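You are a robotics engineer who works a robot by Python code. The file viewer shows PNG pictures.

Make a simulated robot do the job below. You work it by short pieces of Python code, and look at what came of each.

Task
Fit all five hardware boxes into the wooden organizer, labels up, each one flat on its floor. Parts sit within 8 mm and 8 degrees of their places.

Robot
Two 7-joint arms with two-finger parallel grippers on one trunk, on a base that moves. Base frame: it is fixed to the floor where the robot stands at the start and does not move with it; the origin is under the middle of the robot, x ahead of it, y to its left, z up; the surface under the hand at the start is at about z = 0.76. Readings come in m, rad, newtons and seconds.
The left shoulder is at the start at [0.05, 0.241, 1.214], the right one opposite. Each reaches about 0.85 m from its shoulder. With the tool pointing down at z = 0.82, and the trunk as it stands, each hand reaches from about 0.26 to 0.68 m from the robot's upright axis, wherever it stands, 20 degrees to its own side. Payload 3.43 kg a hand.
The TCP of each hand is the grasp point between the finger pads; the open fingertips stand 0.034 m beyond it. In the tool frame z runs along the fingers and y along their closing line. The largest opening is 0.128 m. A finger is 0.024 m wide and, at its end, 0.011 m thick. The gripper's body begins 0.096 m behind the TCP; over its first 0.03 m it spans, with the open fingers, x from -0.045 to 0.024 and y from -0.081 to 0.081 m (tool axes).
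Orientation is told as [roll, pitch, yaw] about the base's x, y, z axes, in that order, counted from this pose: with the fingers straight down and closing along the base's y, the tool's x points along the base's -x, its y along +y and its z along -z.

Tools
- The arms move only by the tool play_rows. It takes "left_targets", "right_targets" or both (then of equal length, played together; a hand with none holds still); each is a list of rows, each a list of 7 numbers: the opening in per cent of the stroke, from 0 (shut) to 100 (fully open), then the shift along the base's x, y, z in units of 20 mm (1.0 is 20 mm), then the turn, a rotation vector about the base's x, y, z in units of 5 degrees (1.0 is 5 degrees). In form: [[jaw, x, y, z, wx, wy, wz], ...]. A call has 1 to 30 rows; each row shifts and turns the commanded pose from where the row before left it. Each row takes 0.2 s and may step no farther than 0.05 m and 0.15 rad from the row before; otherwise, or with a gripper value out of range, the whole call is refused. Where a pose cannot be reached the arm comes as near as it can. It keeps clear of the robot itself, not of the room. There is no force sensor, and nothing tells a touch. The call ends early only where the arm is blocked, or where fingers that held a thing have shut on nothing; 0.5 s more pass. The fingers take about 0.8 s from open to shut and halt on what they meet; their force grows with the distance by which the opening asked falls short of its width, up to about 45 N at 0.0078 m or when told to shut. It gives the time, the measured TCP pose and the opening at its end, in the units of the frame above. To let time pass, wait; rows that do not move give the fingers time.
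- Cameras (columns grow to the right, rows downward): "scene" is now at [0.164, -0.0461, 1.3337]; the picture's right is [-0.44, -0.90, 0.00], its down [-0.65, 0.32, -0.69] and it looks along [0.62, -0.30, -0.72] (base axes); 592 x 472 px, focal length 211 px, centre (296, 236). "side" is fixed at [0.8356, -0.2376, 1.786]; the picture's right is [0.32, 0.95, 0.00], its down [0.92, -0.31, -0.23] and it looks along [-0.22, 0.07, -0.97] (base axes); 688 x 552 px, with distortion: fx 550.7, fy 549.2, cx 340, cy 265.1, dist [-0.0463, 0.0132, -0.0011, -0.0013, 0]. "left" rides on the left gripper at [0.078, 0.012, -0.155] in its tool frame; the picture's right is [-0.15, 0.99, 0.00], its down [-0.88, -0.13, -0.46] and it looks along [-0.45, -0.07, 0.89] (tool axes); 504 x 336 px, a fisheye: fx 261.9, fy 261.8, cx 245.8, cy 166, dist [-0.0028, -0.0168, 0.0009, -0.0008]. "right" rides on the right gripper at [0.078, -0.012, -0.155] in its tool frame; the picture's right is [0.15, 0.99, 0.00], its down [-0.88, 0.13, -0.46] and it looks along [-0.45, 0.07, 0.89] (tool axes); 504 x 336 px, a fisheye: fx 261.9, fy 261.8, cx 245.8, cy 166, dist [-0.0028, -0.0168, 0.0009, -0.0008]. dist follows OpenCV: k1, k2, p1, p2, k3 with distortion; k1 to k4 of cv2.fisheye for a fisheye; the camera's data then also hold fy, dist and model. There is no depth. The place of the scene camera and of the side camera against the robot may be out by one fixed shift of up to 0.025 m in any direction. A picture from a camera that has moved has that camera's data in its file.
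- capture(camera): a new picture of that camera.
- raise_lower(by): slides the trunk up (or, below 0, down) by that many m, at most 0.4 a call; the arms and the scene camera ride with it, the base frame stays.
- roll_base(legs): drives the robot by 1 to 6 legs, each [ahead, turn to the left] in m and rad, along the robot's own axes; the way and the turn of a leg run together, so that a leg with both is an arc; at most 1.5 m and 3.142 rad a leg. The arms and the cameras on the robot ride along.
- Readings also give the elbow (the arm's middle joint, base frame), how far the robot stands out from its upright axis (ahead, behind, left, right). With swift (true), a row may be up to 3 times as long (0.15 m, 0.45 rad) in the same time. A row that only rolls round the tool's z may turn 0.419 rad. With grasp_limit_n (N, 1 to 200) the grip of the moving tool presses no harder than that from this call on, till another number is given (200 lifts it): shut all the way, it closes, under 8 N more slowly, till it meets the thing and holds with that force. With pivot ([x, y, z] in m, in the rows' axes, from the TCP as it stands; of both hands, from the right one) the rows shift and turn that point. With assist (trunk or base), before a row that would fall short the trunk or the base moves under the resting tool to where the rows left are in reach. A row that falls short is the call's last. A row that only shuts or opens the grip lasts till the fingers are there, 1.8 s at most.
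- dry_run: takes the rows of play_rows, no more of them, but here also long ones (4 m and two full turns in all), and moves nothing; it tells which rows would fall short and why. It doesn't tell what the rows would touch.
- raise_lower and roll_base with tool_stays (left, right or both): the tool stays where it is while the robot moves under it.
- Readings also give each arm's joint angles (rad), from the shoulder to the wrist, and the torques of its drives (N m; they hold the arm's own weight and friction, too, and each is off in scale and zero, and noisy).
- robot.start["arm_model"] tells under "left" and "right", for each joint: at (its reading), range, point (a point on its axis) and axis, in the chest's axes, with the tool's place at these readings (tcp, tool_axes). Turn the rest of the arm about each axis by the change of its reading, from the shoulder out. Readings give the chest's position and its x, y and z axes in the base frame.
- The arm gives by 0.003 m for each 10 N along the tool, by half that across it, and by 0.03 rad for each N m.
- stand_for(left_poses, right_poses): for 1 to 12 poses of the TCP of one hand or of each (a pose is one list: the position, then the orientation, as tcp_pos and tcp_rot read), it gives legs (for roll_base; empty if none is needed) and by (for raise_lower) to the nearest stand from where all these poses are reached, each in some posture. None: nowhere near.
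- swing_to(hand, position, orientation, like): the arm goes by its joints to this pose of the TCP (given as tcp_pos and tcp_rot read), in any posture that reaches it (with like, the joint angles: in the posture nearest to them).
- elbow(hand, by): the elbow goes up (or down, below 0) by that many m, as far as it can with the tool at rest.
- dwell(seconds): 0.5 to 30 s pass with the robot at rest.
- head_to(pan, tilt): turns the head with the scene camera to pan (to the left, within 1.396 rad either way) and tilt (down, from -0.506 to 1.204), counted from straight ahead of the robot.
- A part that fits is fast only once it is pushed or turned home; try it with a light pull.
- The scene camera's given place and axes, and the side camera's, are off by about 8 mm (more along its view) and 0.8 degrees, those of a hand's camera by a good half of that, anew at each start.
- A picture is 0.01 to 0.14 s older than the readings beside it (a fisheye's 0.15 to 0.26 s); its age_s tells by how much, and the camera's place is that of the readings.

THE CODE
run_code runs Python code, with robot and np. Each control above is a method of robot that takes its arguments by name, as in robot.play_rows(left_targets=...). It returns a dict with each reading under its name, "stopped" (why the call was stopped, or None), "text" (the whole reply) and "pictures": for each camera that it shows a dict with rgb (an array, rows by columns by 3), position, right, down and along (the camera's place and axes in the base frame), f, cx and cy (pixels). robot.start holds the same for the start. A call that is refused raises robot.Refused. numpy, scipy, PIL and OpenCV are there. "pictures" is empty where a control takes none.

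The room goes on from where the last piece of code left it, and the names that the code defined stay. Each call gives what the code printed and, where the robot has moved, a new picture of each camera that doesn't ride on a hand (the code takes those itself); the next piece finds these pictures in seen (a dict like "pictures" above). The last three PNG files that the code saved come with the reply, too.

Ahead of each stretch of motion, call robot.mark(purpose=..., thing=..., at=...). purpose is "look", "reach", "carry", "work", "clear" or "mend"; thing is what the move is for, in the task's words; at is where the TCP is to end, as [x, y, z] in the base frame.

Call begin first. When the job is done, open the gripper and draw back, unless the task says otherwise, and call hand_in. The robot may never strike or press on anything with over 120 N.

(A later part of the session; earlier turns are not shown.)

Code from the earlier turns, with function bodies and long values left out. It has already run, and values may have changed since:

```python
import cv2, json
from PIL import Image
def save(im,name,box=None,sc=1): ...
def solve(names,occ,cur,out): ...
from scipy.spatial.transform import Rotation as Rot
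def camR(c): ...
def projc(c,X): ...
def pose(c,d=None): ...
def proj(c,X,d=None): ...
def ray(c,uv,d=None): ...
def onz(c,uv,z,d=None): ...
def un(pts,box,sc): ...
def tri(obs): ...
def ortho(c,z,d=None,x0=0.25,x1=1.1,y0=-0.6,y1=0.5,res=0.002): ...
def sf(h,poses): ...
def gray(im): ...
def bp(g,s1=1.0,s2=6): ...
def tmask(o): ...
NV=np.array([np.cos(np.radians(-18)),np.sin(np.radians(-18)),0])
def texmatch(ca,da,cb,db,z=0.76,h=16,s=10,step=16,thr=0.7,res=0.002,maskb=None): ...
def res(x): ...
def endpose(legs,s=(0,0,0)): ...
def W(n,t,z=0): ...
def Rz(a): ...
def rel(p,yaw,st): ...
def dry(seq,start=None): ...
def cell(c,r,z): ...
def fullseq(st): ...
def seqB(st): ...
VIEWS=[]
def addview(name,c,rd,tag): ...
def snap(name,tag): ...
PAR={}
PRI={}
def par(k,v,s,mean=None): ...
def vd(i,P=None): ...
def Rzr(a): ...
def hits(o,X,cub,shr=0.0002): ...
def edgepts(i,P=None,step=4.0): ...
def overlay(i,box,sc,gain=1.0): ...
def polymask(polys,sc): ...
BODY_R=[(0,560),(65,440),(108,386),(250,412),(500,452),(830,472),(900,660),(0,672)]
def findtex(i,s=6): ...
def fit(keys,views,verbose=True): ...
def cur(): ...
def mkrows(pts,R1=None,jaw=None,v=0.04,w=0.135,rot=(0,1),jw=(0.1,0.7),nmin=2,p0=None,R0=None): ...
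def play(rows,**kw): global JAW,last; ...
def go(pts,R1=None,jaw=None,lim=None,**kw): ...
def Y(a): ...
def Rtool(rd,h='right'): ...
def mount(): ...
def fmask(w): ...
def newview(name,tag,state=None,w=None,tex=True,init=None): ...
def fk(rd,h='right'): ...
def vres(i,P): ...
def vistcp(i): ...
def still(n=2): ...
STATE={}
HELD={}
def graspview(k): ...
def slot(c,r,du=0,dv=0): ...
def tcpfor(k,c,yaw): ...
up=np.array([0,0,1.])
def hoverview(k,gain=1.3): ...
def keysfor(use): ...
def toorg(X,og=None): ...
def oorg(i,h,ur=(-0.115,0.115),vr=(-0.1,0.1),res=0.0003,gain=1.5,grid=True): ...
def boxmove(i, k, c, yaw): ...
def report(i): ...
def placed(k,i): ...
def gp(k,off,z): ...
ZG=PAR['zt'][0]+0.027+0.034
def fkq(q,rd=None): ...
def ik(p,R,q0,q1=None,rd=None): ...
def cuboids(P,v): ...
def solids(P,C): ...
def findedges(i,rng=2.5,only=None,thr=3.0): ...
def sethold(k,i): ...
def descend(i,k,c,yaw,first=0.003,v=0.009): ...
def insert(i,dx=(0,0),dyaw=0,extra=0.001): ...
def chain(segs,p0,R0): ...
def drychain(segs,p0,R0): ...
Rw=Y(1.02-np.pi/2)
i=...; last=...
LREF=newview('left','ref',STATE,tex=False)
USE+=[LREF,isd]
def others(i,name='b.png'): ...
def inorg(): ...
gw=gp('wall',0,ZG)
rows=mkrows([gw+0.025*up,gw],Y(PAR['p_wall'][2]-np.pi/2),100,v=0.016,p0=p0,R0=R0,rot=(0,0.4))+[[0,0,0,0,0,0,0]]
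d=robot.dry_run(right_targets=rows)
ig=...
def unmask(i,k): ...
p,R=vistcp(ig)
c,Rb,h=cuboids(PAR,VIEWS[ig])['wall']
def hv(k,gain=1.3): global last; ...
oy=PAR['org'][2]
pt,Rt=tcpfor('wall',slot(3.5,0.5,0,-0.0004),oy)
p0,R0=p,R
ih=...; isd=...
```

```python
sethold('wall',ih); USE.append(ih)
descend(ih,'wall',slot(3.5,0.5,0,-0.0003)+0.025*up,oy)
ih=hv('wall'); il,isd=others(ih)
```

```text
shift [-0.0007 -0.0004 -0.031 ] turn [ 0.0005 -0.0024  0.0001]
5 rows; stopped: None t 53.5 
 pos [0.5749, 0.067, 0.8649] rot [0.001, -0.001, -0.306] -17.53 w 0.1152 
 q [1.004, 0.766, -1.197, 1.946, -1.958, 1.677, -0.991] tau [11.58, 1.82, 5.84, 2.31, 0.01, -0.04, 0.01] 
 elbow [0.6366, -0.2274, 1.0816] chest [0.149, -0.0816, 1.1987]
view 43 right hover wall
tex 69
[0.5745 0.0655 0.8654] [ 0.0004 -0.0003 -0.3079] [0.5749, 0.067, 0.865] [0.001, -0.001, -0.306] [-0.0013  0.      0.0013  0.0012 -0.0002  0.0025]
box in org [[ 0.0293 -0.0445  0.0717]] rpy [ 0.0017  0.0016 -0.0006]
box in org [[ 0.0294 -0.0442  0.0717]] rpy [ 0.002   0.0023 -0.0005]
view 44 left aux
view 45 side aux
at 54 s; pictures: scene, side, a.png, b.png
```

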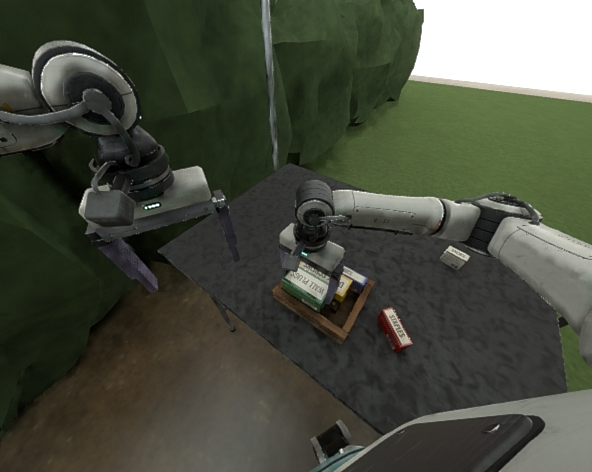

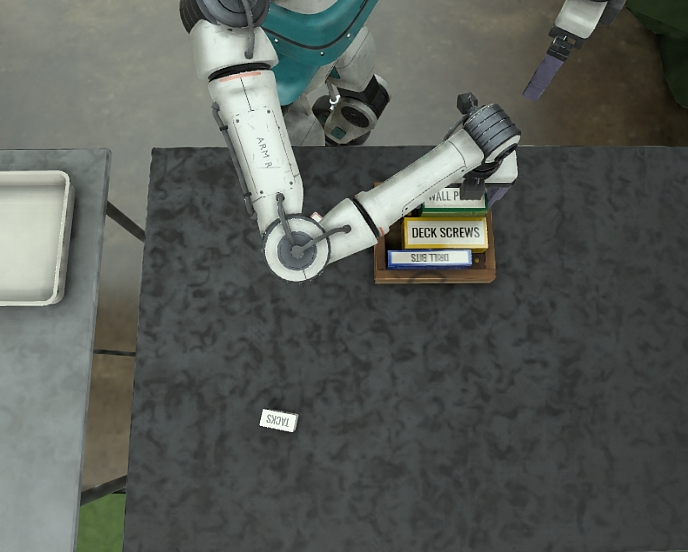

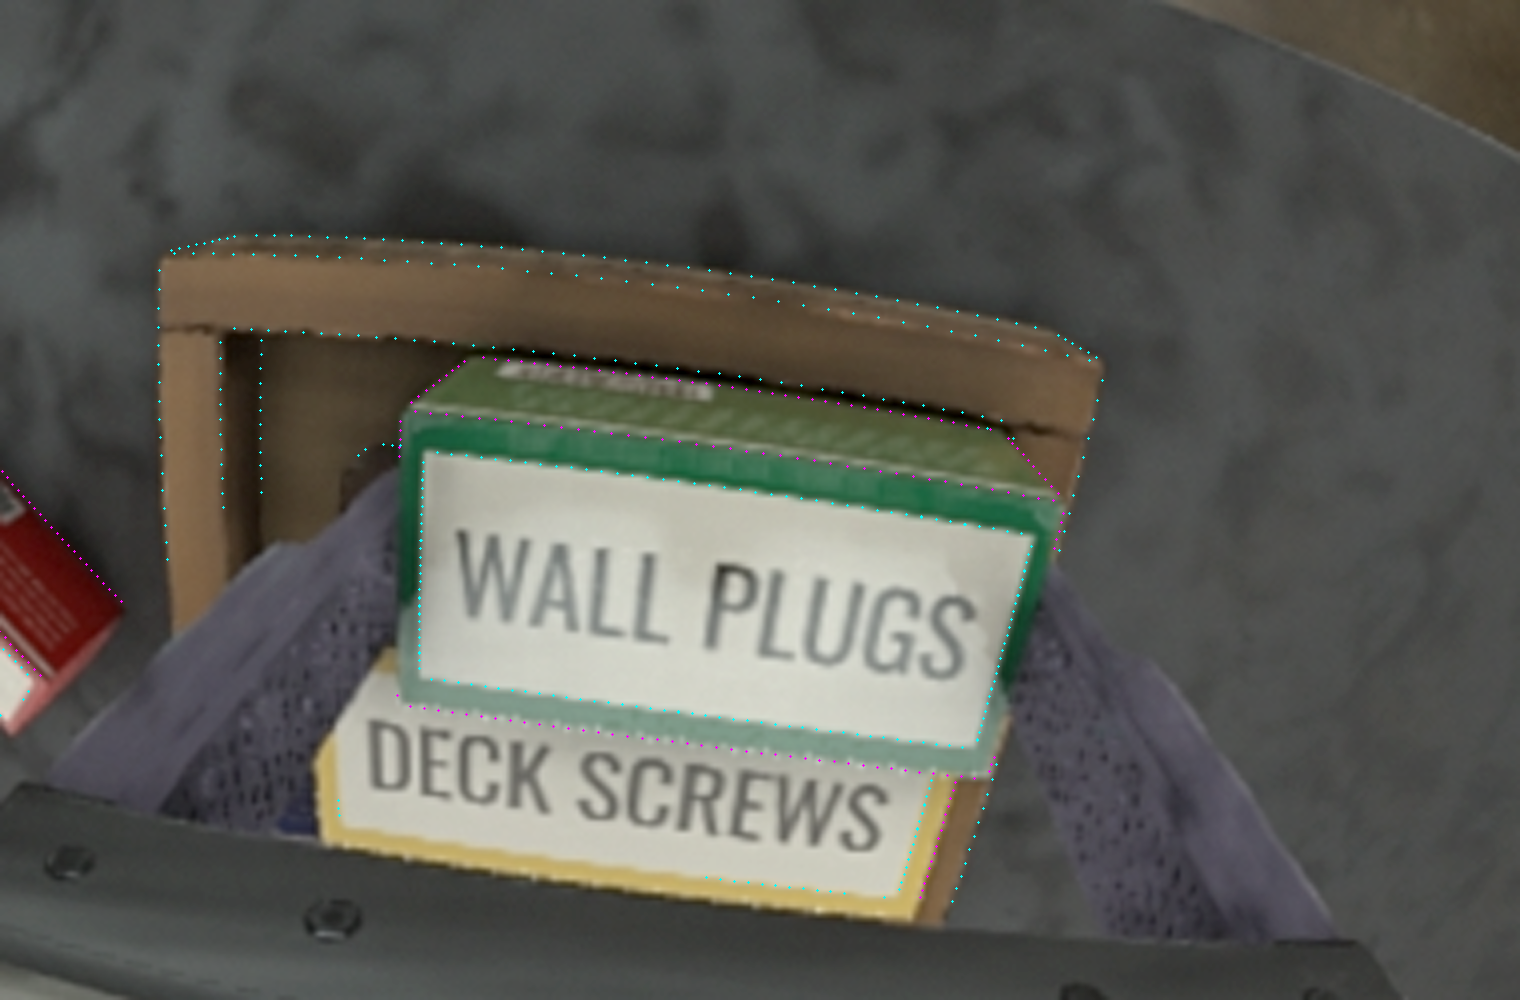

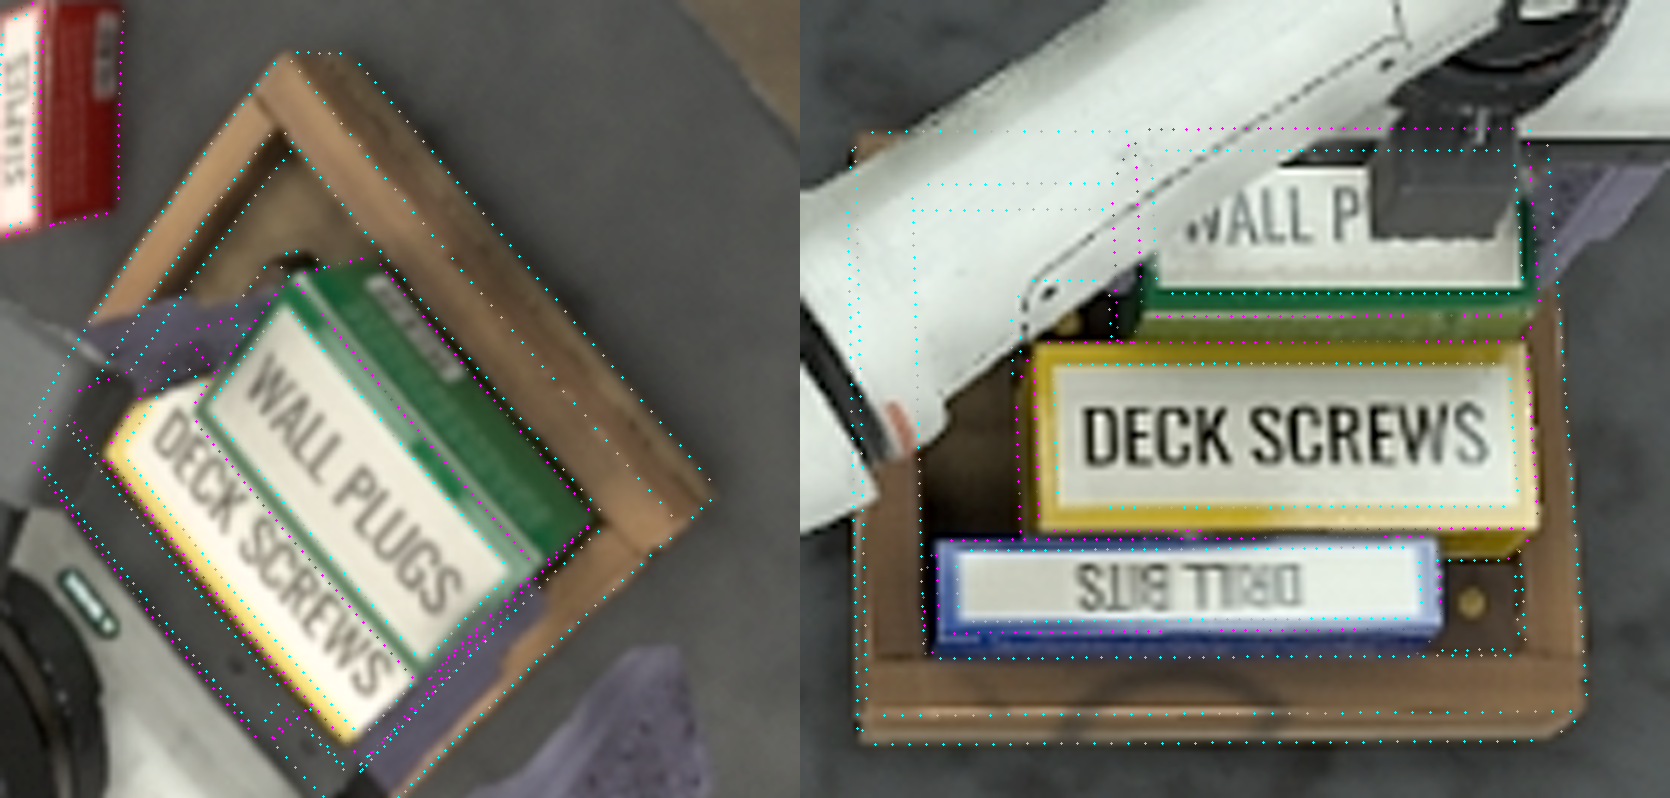

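```python
insert(ih,(0.0009,-0.0005),0.0)
ih=hv('wall'); il,isd=others(ih)
```

```text
5 rows; stopped: None t 55.3 
 pos [0.5743, 0.0677, 0.8394] rot [0.0, -0.001, -0.307] -17.59 w 0.1152 
 q [0.965, 0.754, -1.227, 1.911, -2.007, 1.627, -1.005] tau [11.52, 0.63, 5.28, 2.3, 0.18, -0.11, -0.03] 
 elbow [0.6341, -0.2245, 1.0702] chest [0.1489, -0.0817, 1.1988]
view 46 right hover wall
tex 50
[0.5732 0.0672 0.8399] [ 0.0002 -0.0011 -0.3078] [0.5743, 0.0677, 0.8394] [0.0, -0.001, -0.307] [-0.0005 -0.0005 -0.0011  0.002  -0.0008  0.0025]
box in org [[ 0.0305 -0.0462  0.0462]] rpy [ 0.001   0.0018 -0.0005]
box in org [[ 0.0307 -0.0458  0.0462]] rpy [-0.001   0.004  -0.0002]
view 47 left aux
view 48 side aux
at 56 s; pictures: scene, side, a.png, b.png
```

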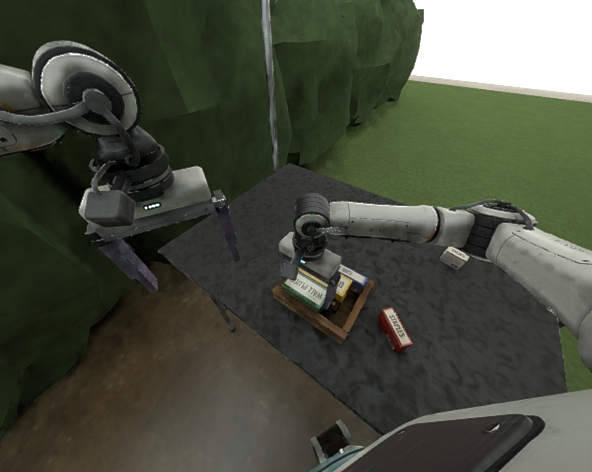

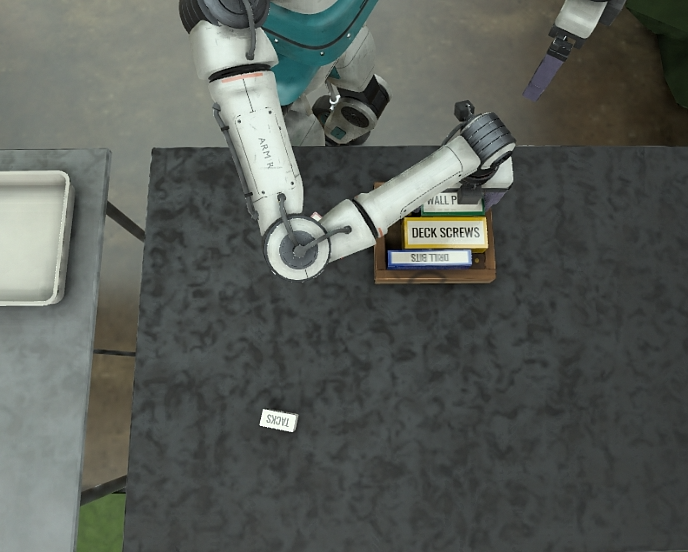

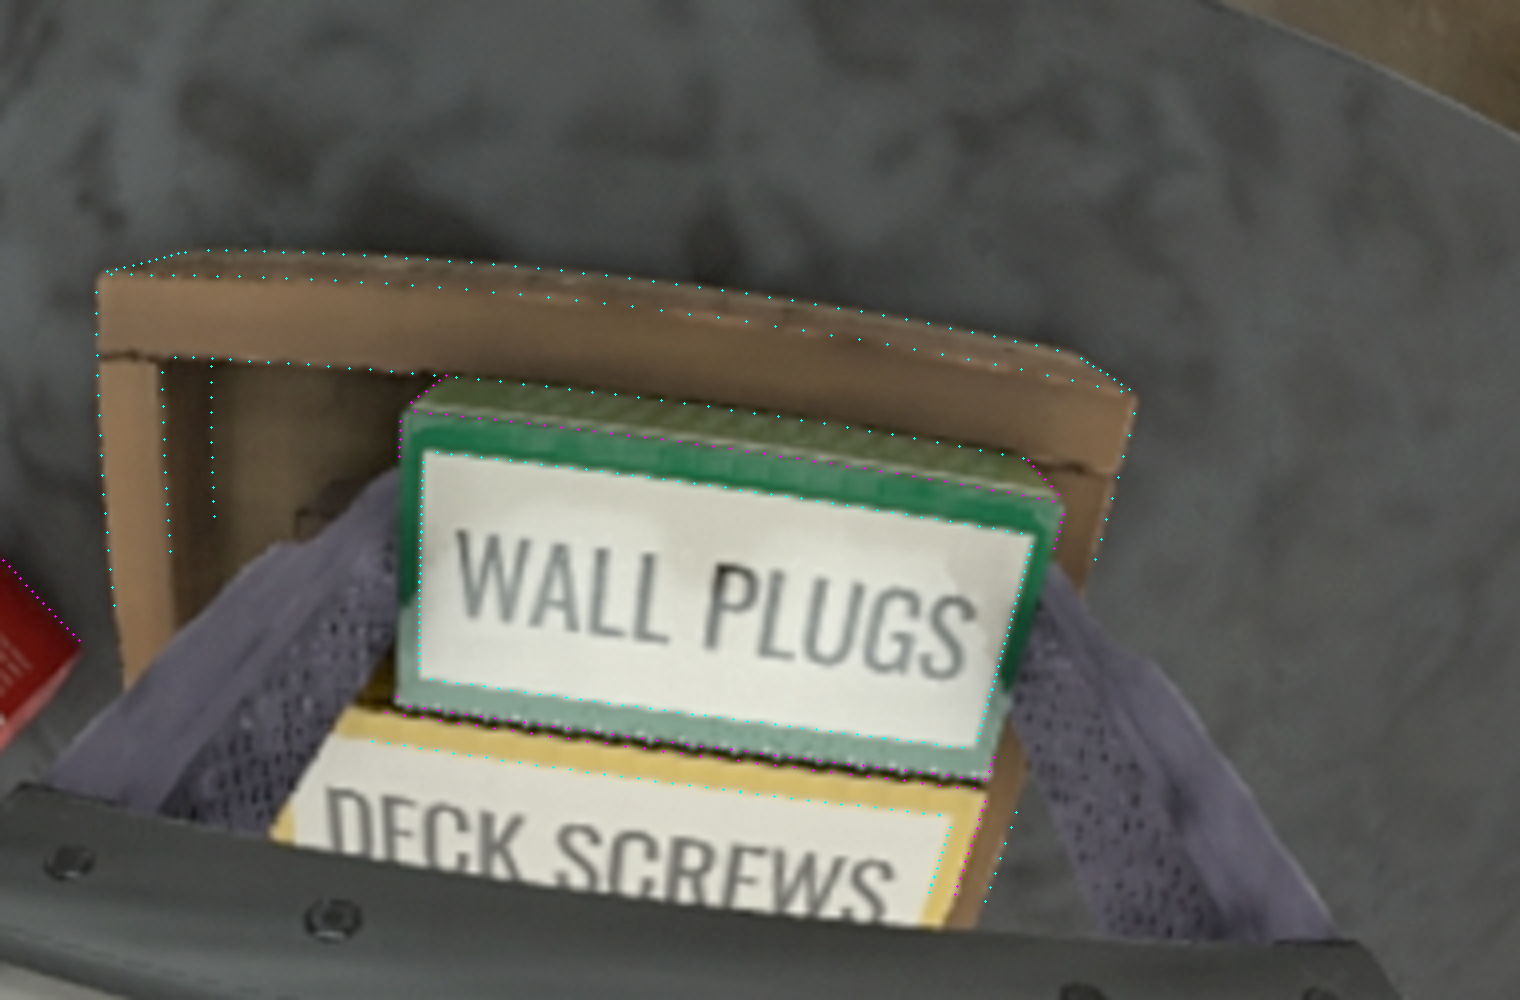

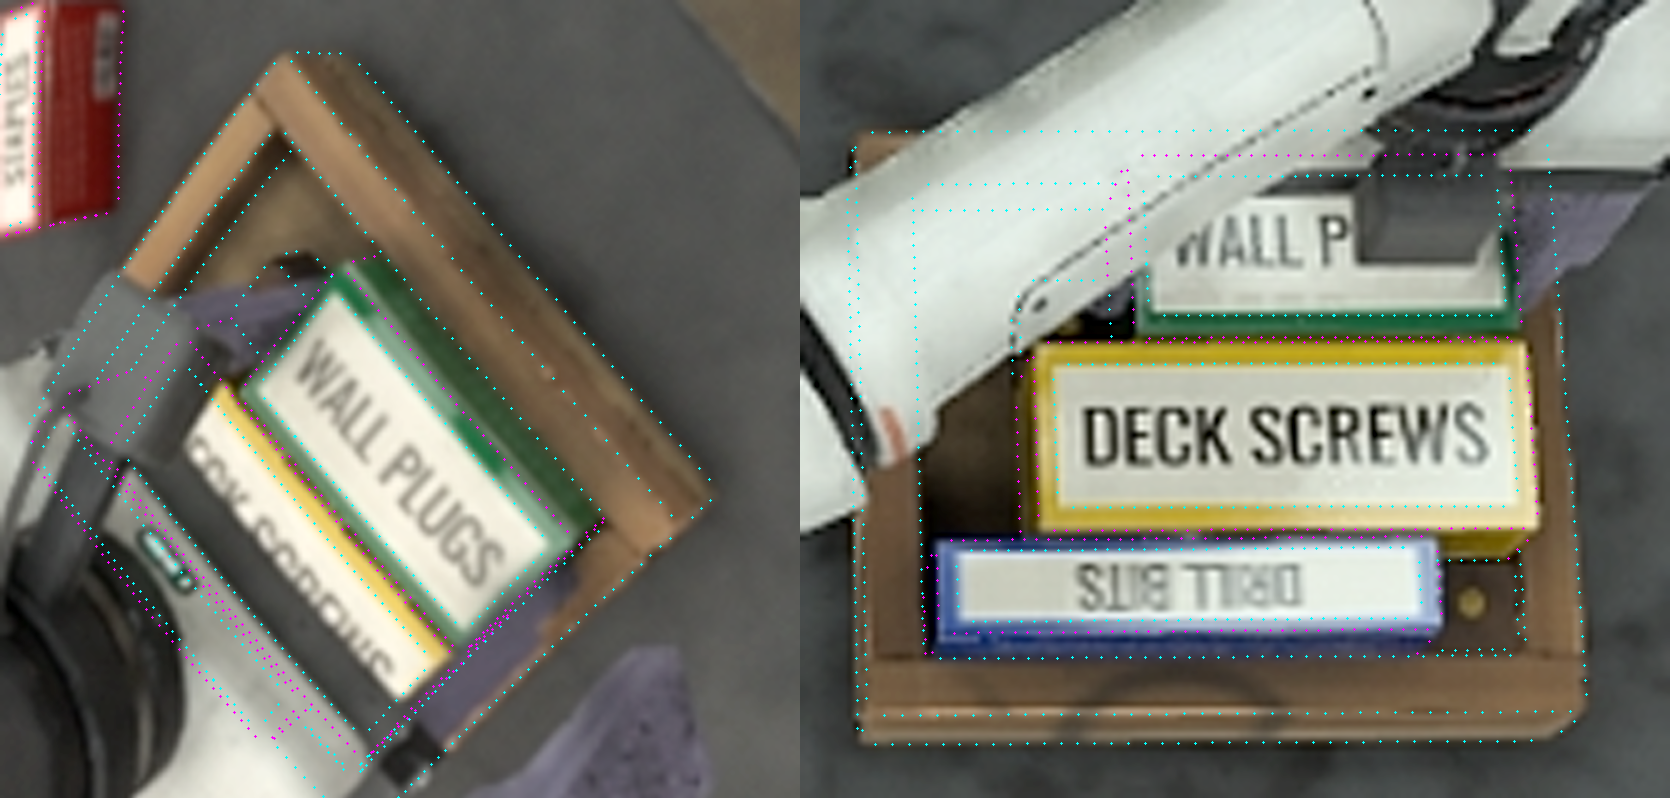

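```python
placed('wall',ih); USE.append(ih); p0,R0=cur()
gt=gp('tack',0,ZG)
robot.mark(purpose='clear',thing='wall plugs box',at=list(map(float,p0+0.04*up)))
play([[100,0,0,0,0,0,0]])
robot.mark(purpose='reach',thing='tacks box',at=list(map(float,gt)))
rows=[[100,0,0,0.6,0,0,0],[100,0,0,1.1,0,0,0]]+mkrows([p0+0.075*up,gt+0.085*up,gt+0.045*up],Y(PAR['p_tack'][2]-np.pi),42,p0=p0+0.034*up,rot=(0.08,0.9),jw=(0.25,0.7),v=0.042)
d=robot.dry_run(right_targets=rows+[[42,0,0,-2.25,0,0,0]]); print(d['text'])
if 'every row' in d['text']:
    play(rows); last=robot.dwell(seconds=0.5)
    i=newview('right','over tack',STATE)
    for rg in(3,2,1.5): findedges(i,rg); fit(['v%d'%i,'p_tack'],[i],rg<2)
    Image.fromarray(overlay(i,(60,0,440,250),4,1.3)).save('a.png'); print(vistcp(i)[0],vistcp(i)[1].as_euler('xyz')); il,isd=others(i)
```

```text
1 rows; stopped: None t 56.3 
 pos [0.5743, 0.0679, 0.8394] rot [0.0, -0.003, -0.307] -17.59 w 0.1281 
 q [0.965, 0.754, -1.227, 1.913, -2.009, 1.627, -1.004] tau [10.86, 0.86, 4.64, 2.64, 0.38, 0.02, 0.09] 
 elbow [0.6341, -0.2245, 1.0702] chest [0.1489, -0.0816, 1.1987]
every row is in reach
22 rows; stopped: None t 61.2 
 pos [0.8449, -0.3419, 0.8649] rot [0.0, -0.005, -2.069] -118.54 w 0.0538 
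 q [0.714, 1.593, -1.073, 1.255, -1.442, 1.241, -0.665] tau [5.29, 10.89, 5.4, -0.68, -0.05, -0.08, 0.02] 
 elbow [0.5742, -0.4347, 1.1972] chest [0.1489, -0.0816, 1.1987]
view 49 right over tack
tex 40
v49 [ 0.0013 -0.0008  0.0008  0.0025 -0.0001  0.0002] +- [0.3 0.4 0.2 1.3 0.7 0.3]
p_tack [ 0.8446 -0.3445  1.0674] +- [0.2 0.2 4.8]
[ 0.8452 -0.343   0.8652] [ 0.0031 -0.0057 -2.0712]
view 50 left aux
view 51 side aux
at 62 s; pictures: scene, side, a.png, b.png
```

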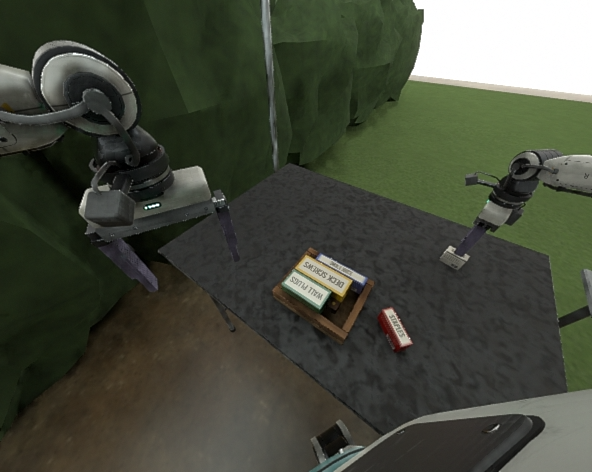

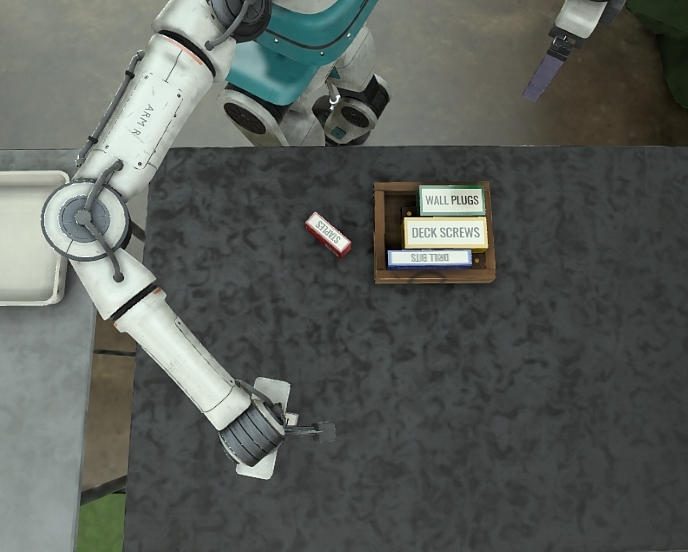

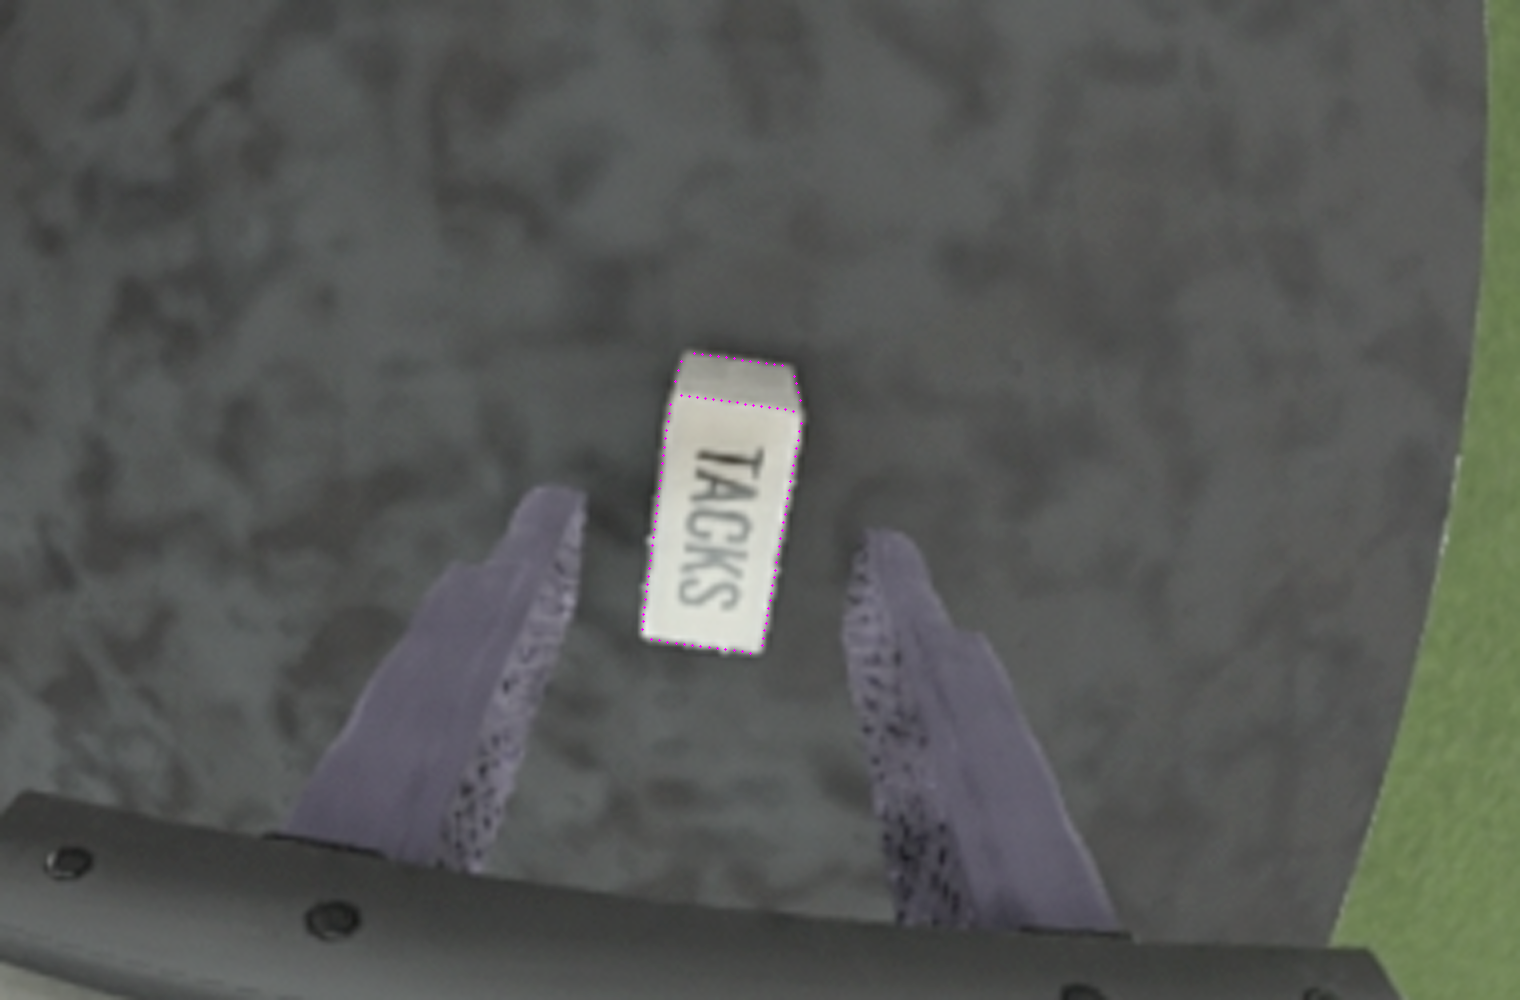

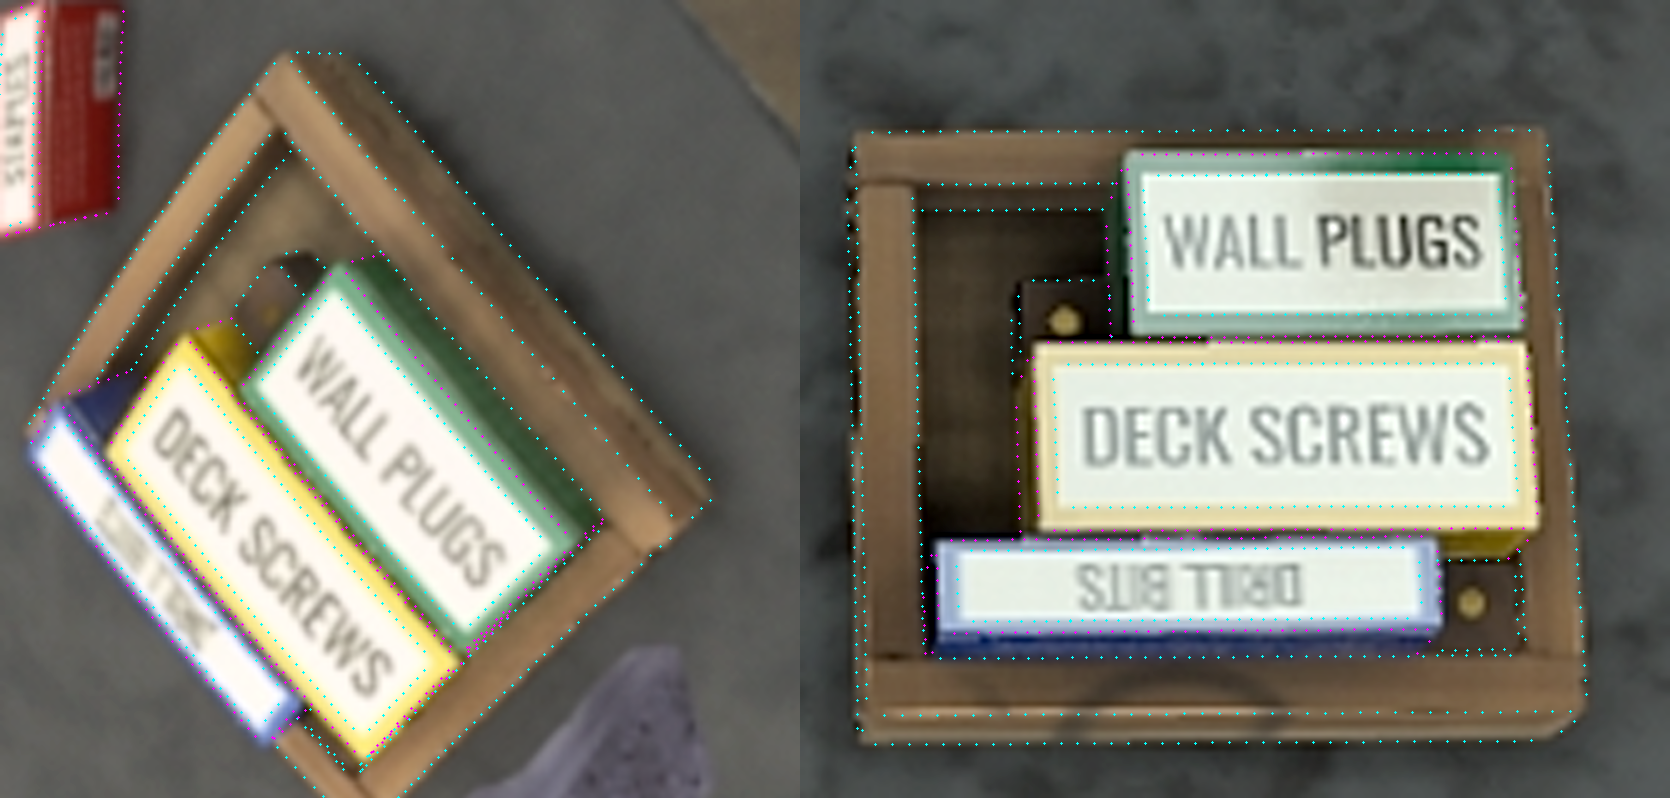

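```python
VIEWS[isd]['only']=['deck','drill','wall','outer','inner']; findedges(isd,1.5); findedges(il,1.5); fit(['in_wall'],[isd,il],False); inorg()
gt=gp('tack',0,ZG); p0,R0=vistcp(i)
rows=mkrows([gt+0.02*up,gt],Y(PAR['p_tack'][2]-np.pi),36,v=0.018,p0=p0,R0=R0,rot=(0,0.5))+[[0,0,0,0,0,0,0]]
play(rows,grasp_limit_n=25); ig=graspview('tack')
if 0.025<last['right_width']<0.031 and np.linalg.norm(HELD['tack'][0][:2])<0.004:
    pt,Rt=tcpfor('tack',slot(0.5,0,0.0003,0),oy); print(pt); p0,R0=vistcp(ig)
    robot.mark(purpose='carry',thing='tacks box',at=list(map(float,pt)))
    if go([p0+0.03*up,p0+0.095*up-0.03*NV,pt+0.095*up+0.02*NV,pt+0.056*up],Rt,p0=p0,R0=R0,rot=(0.15,0.8),v=0.042):
        ih=hv('tack'); il,isd=others(ih)
```

```text
deck in org [0.0158 0.0141] -0.0005
drill in org [-0.0146  0.0598] 0.0032
wall in org [ 0.0308 -0.0464] -0.0005
4 rows; stopped: None t 63.7 
 pos [0.8445, -0.3443, 0.8174] rot [-0.004, 0.005, -2.075] -118.89 w 0.0275 
 q [0.653, 1.525, -1.119, 1.178, -1.41, 1.129, -0.698] tau [5.61, 11.33, 5.42, -0.93, 0.09, 0.01, -0.02] 
 elbow [0.5859, -0.4256, 1.1788] chest [0.1489, -0.0816, 1.1987]
view 52 right grip tack
tex 30
v52 [ 0.0001  0.0002 -0.0006 -0.0005 -0.0001  0.0029] +- [0.4 0.4 0.2 1.5 1.  0.4]
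p_gtack [ 0.8456 -0.3449  1.0829] +- [ 0.4  0.3 15.3]
tcp [ 0.8452 -0.3447  0.8172] [-0.0032  0.0033 -2.0767] in hand [ 0.0001  0.0006 -0.0346] [-0.0031  0.0033 -3.1236]
[ 0.5314 -0.014   0.8395]
15 rows; stopped: None t 67.1 
 pos [0.5298, -0.0148, 0.8973] rot [-0.006, 0.006, -1.891] -108.35 w 0.0275 
 q [0.869, 0.974, -1.059, 2.318, -1.909, 1.744, 0.728] tau [8.59, 3.19, 5.12, 2.24, 0.16, -0.12, -0.05] 
 elbow [0.6323, -0.299, 1.0839] chest [0.1488, -0.081, 1.1986]
view 53 right hover tack
tex 93
[ 0.5299 -0.0146  0.8963] [-0.0082  0.0042 -1.8918] [0.5299, -0.0148, 0.8976] [-0.008, 0.006, -1.891] [ 0.001  -0.0007 -0.0005  0.0006  0.0005  0.0016]
box in org [[-0.0607 -0.0615  0.104 ]] rpy [ 0.005  -0.001   0.0052]
box in org [[-0.0605 -0.0614  0.1034]] rpy [ 0.0052 -0.0044 -0.0008]
view 54 left aux
view 55 side aux
at 68 s; pictures: scene, side, a.png, b.png
```

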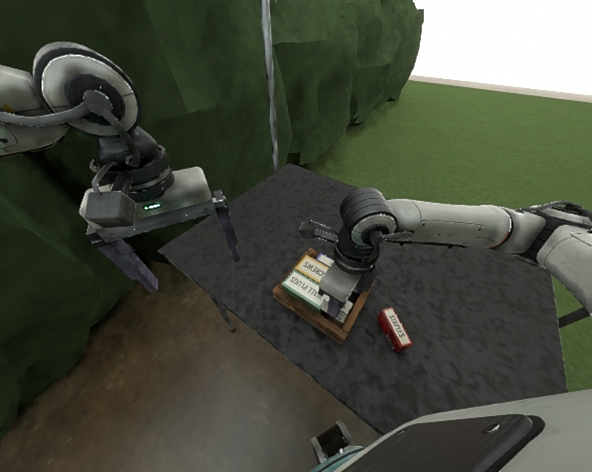

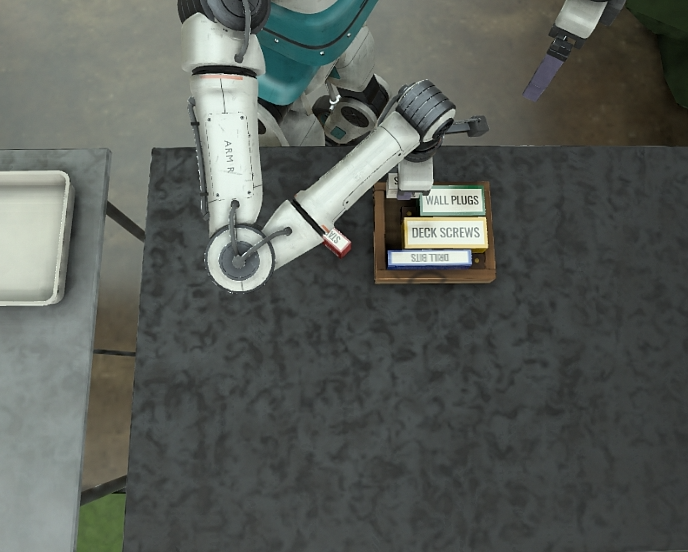

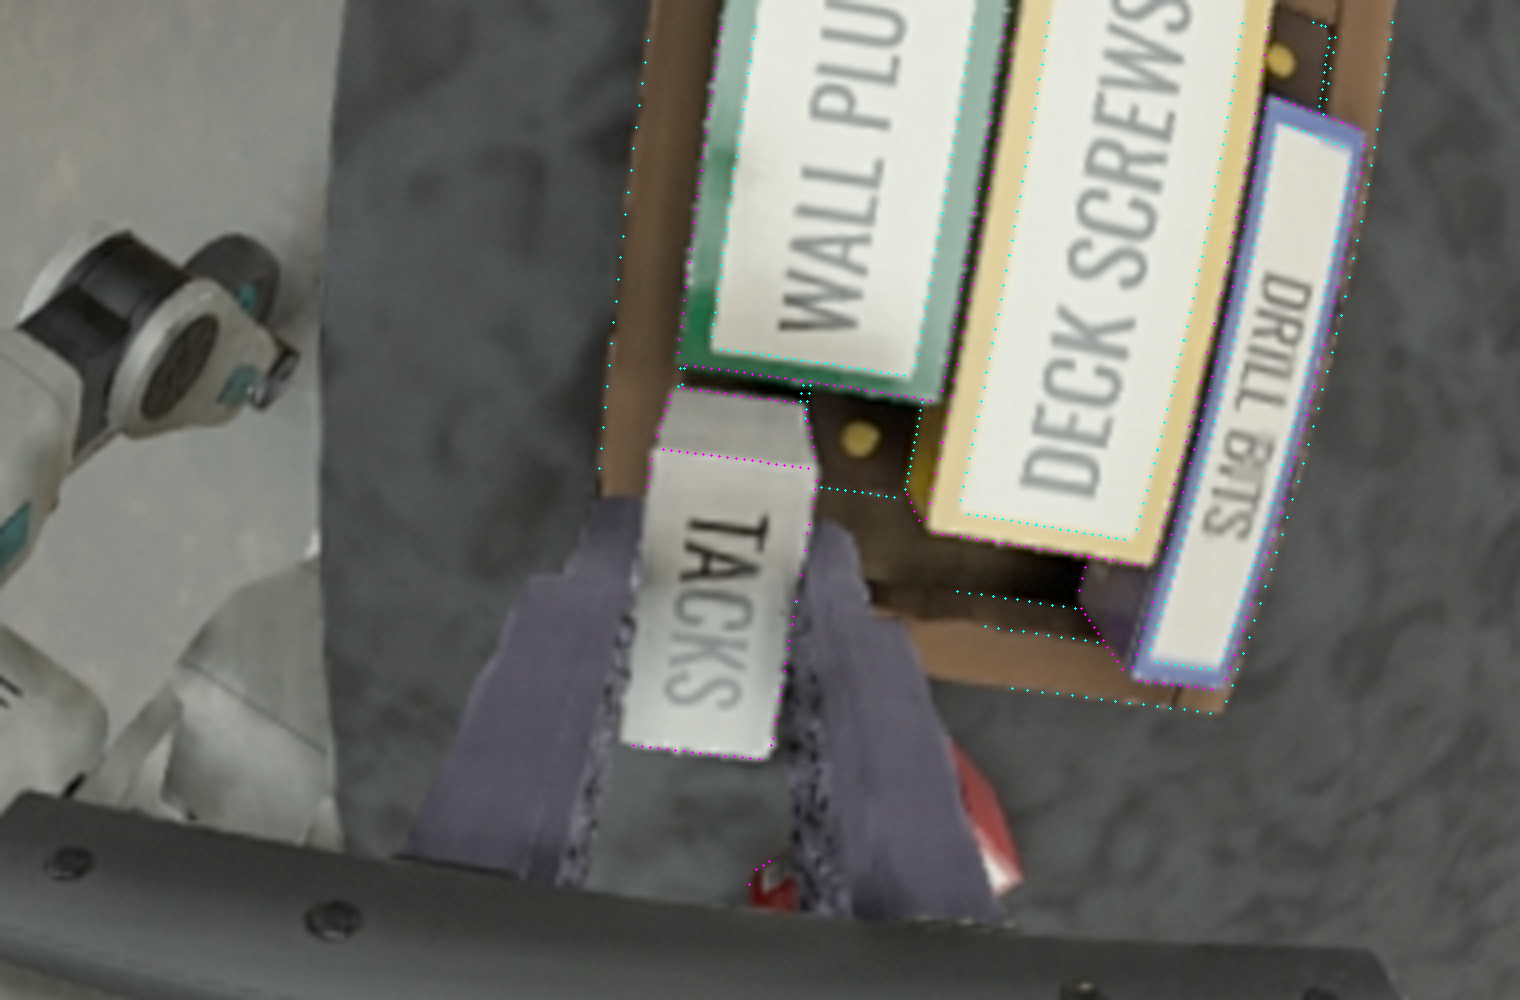

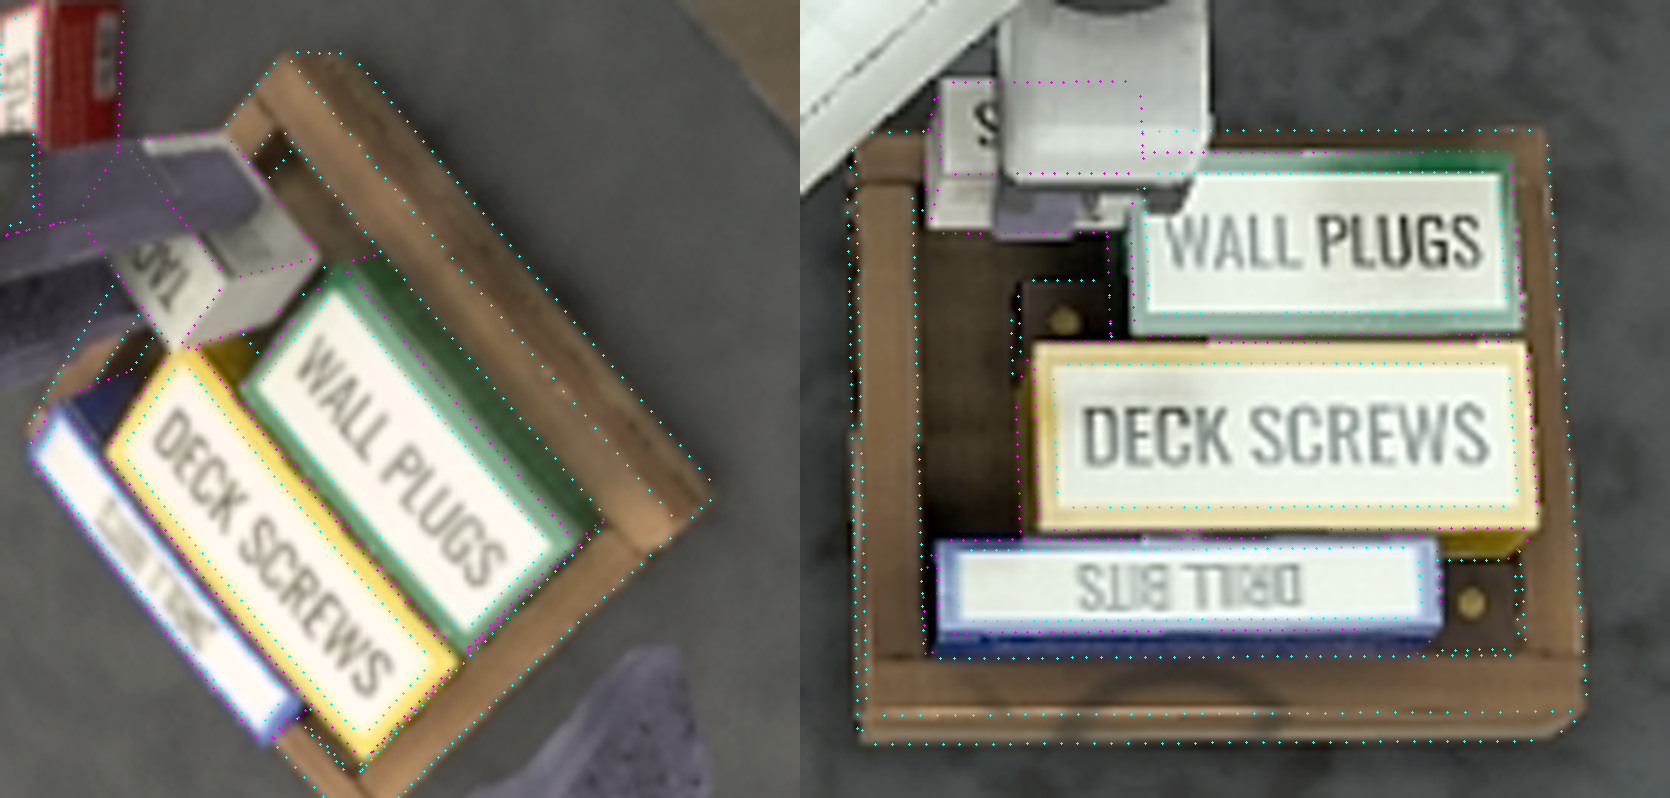

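```python
key='h%d'%ih; p,R=vistcp(ih); PRI[key][0][5]=R.as_euler('xyz')[2]+np.pi-0.002; PRI[key][1][5]=0.004
findedges(ih,1.5); fit(['v%d'%ih,key],[ih],False); report(ih)
sethold('tack',ih); print(HELD['tack'][0],HELD['tack'][1].as_euler('xyz'))
descend(ih,'tack',slot(0.5,0,0.0005,0)+0.025*up,oy)
ih=hv('tack'); il,isd=others(ih)
```

```text
box in org [[-0.0604 -0.0616  0.1036]] rpy [ 0.006  -0.0016 -0.0104]
[-0.      0.0002 -0.0343] [-0.0011  0.0024 -3.1387]
shift [ 0.0016  0.0005 -0.0315] turn [-0.0034 -0.0052  0.0104]
5 rows; stopped: None t 69.0 
 pos [0.5323, -0.0156, 0.8634] rot [0.005, 0.004, -1.883] -107.89 w 0.0275 
 q [0.812, 0.97, -1.11, 2.281, -2.009, 1.684, 0.693] tau [8.21, 3.34, 5.02, 3.0, 0.01, -0.11, -0.02] 
 elbow [0.6227, -0.2993, 1.0745] chest [0.1488, -0.0809, 1.1986]
view 56 right hover tack
tex 77
[ 0.5319 -0.0146  0.8645] [ 0.0043  0.0023 -1.8832] [0.5321, -0.0156, 0.8637] [0.005, 0.002, -1.883] [0.0004 0.0004 0.0009 0.0005 0.0006 0.0001]
box in org [[-0.06   -0.0595  0.0725]] rpy [-0.0055  0.0001 -0.0014]
box in org [[-0.0596 -0.0592  0.0725]] rpy [-0.0044 -0.0004  0.0009]
view 57 left aux
view 58 side aux
at 70 s; pictures: scene, side, a.png, b.png
```

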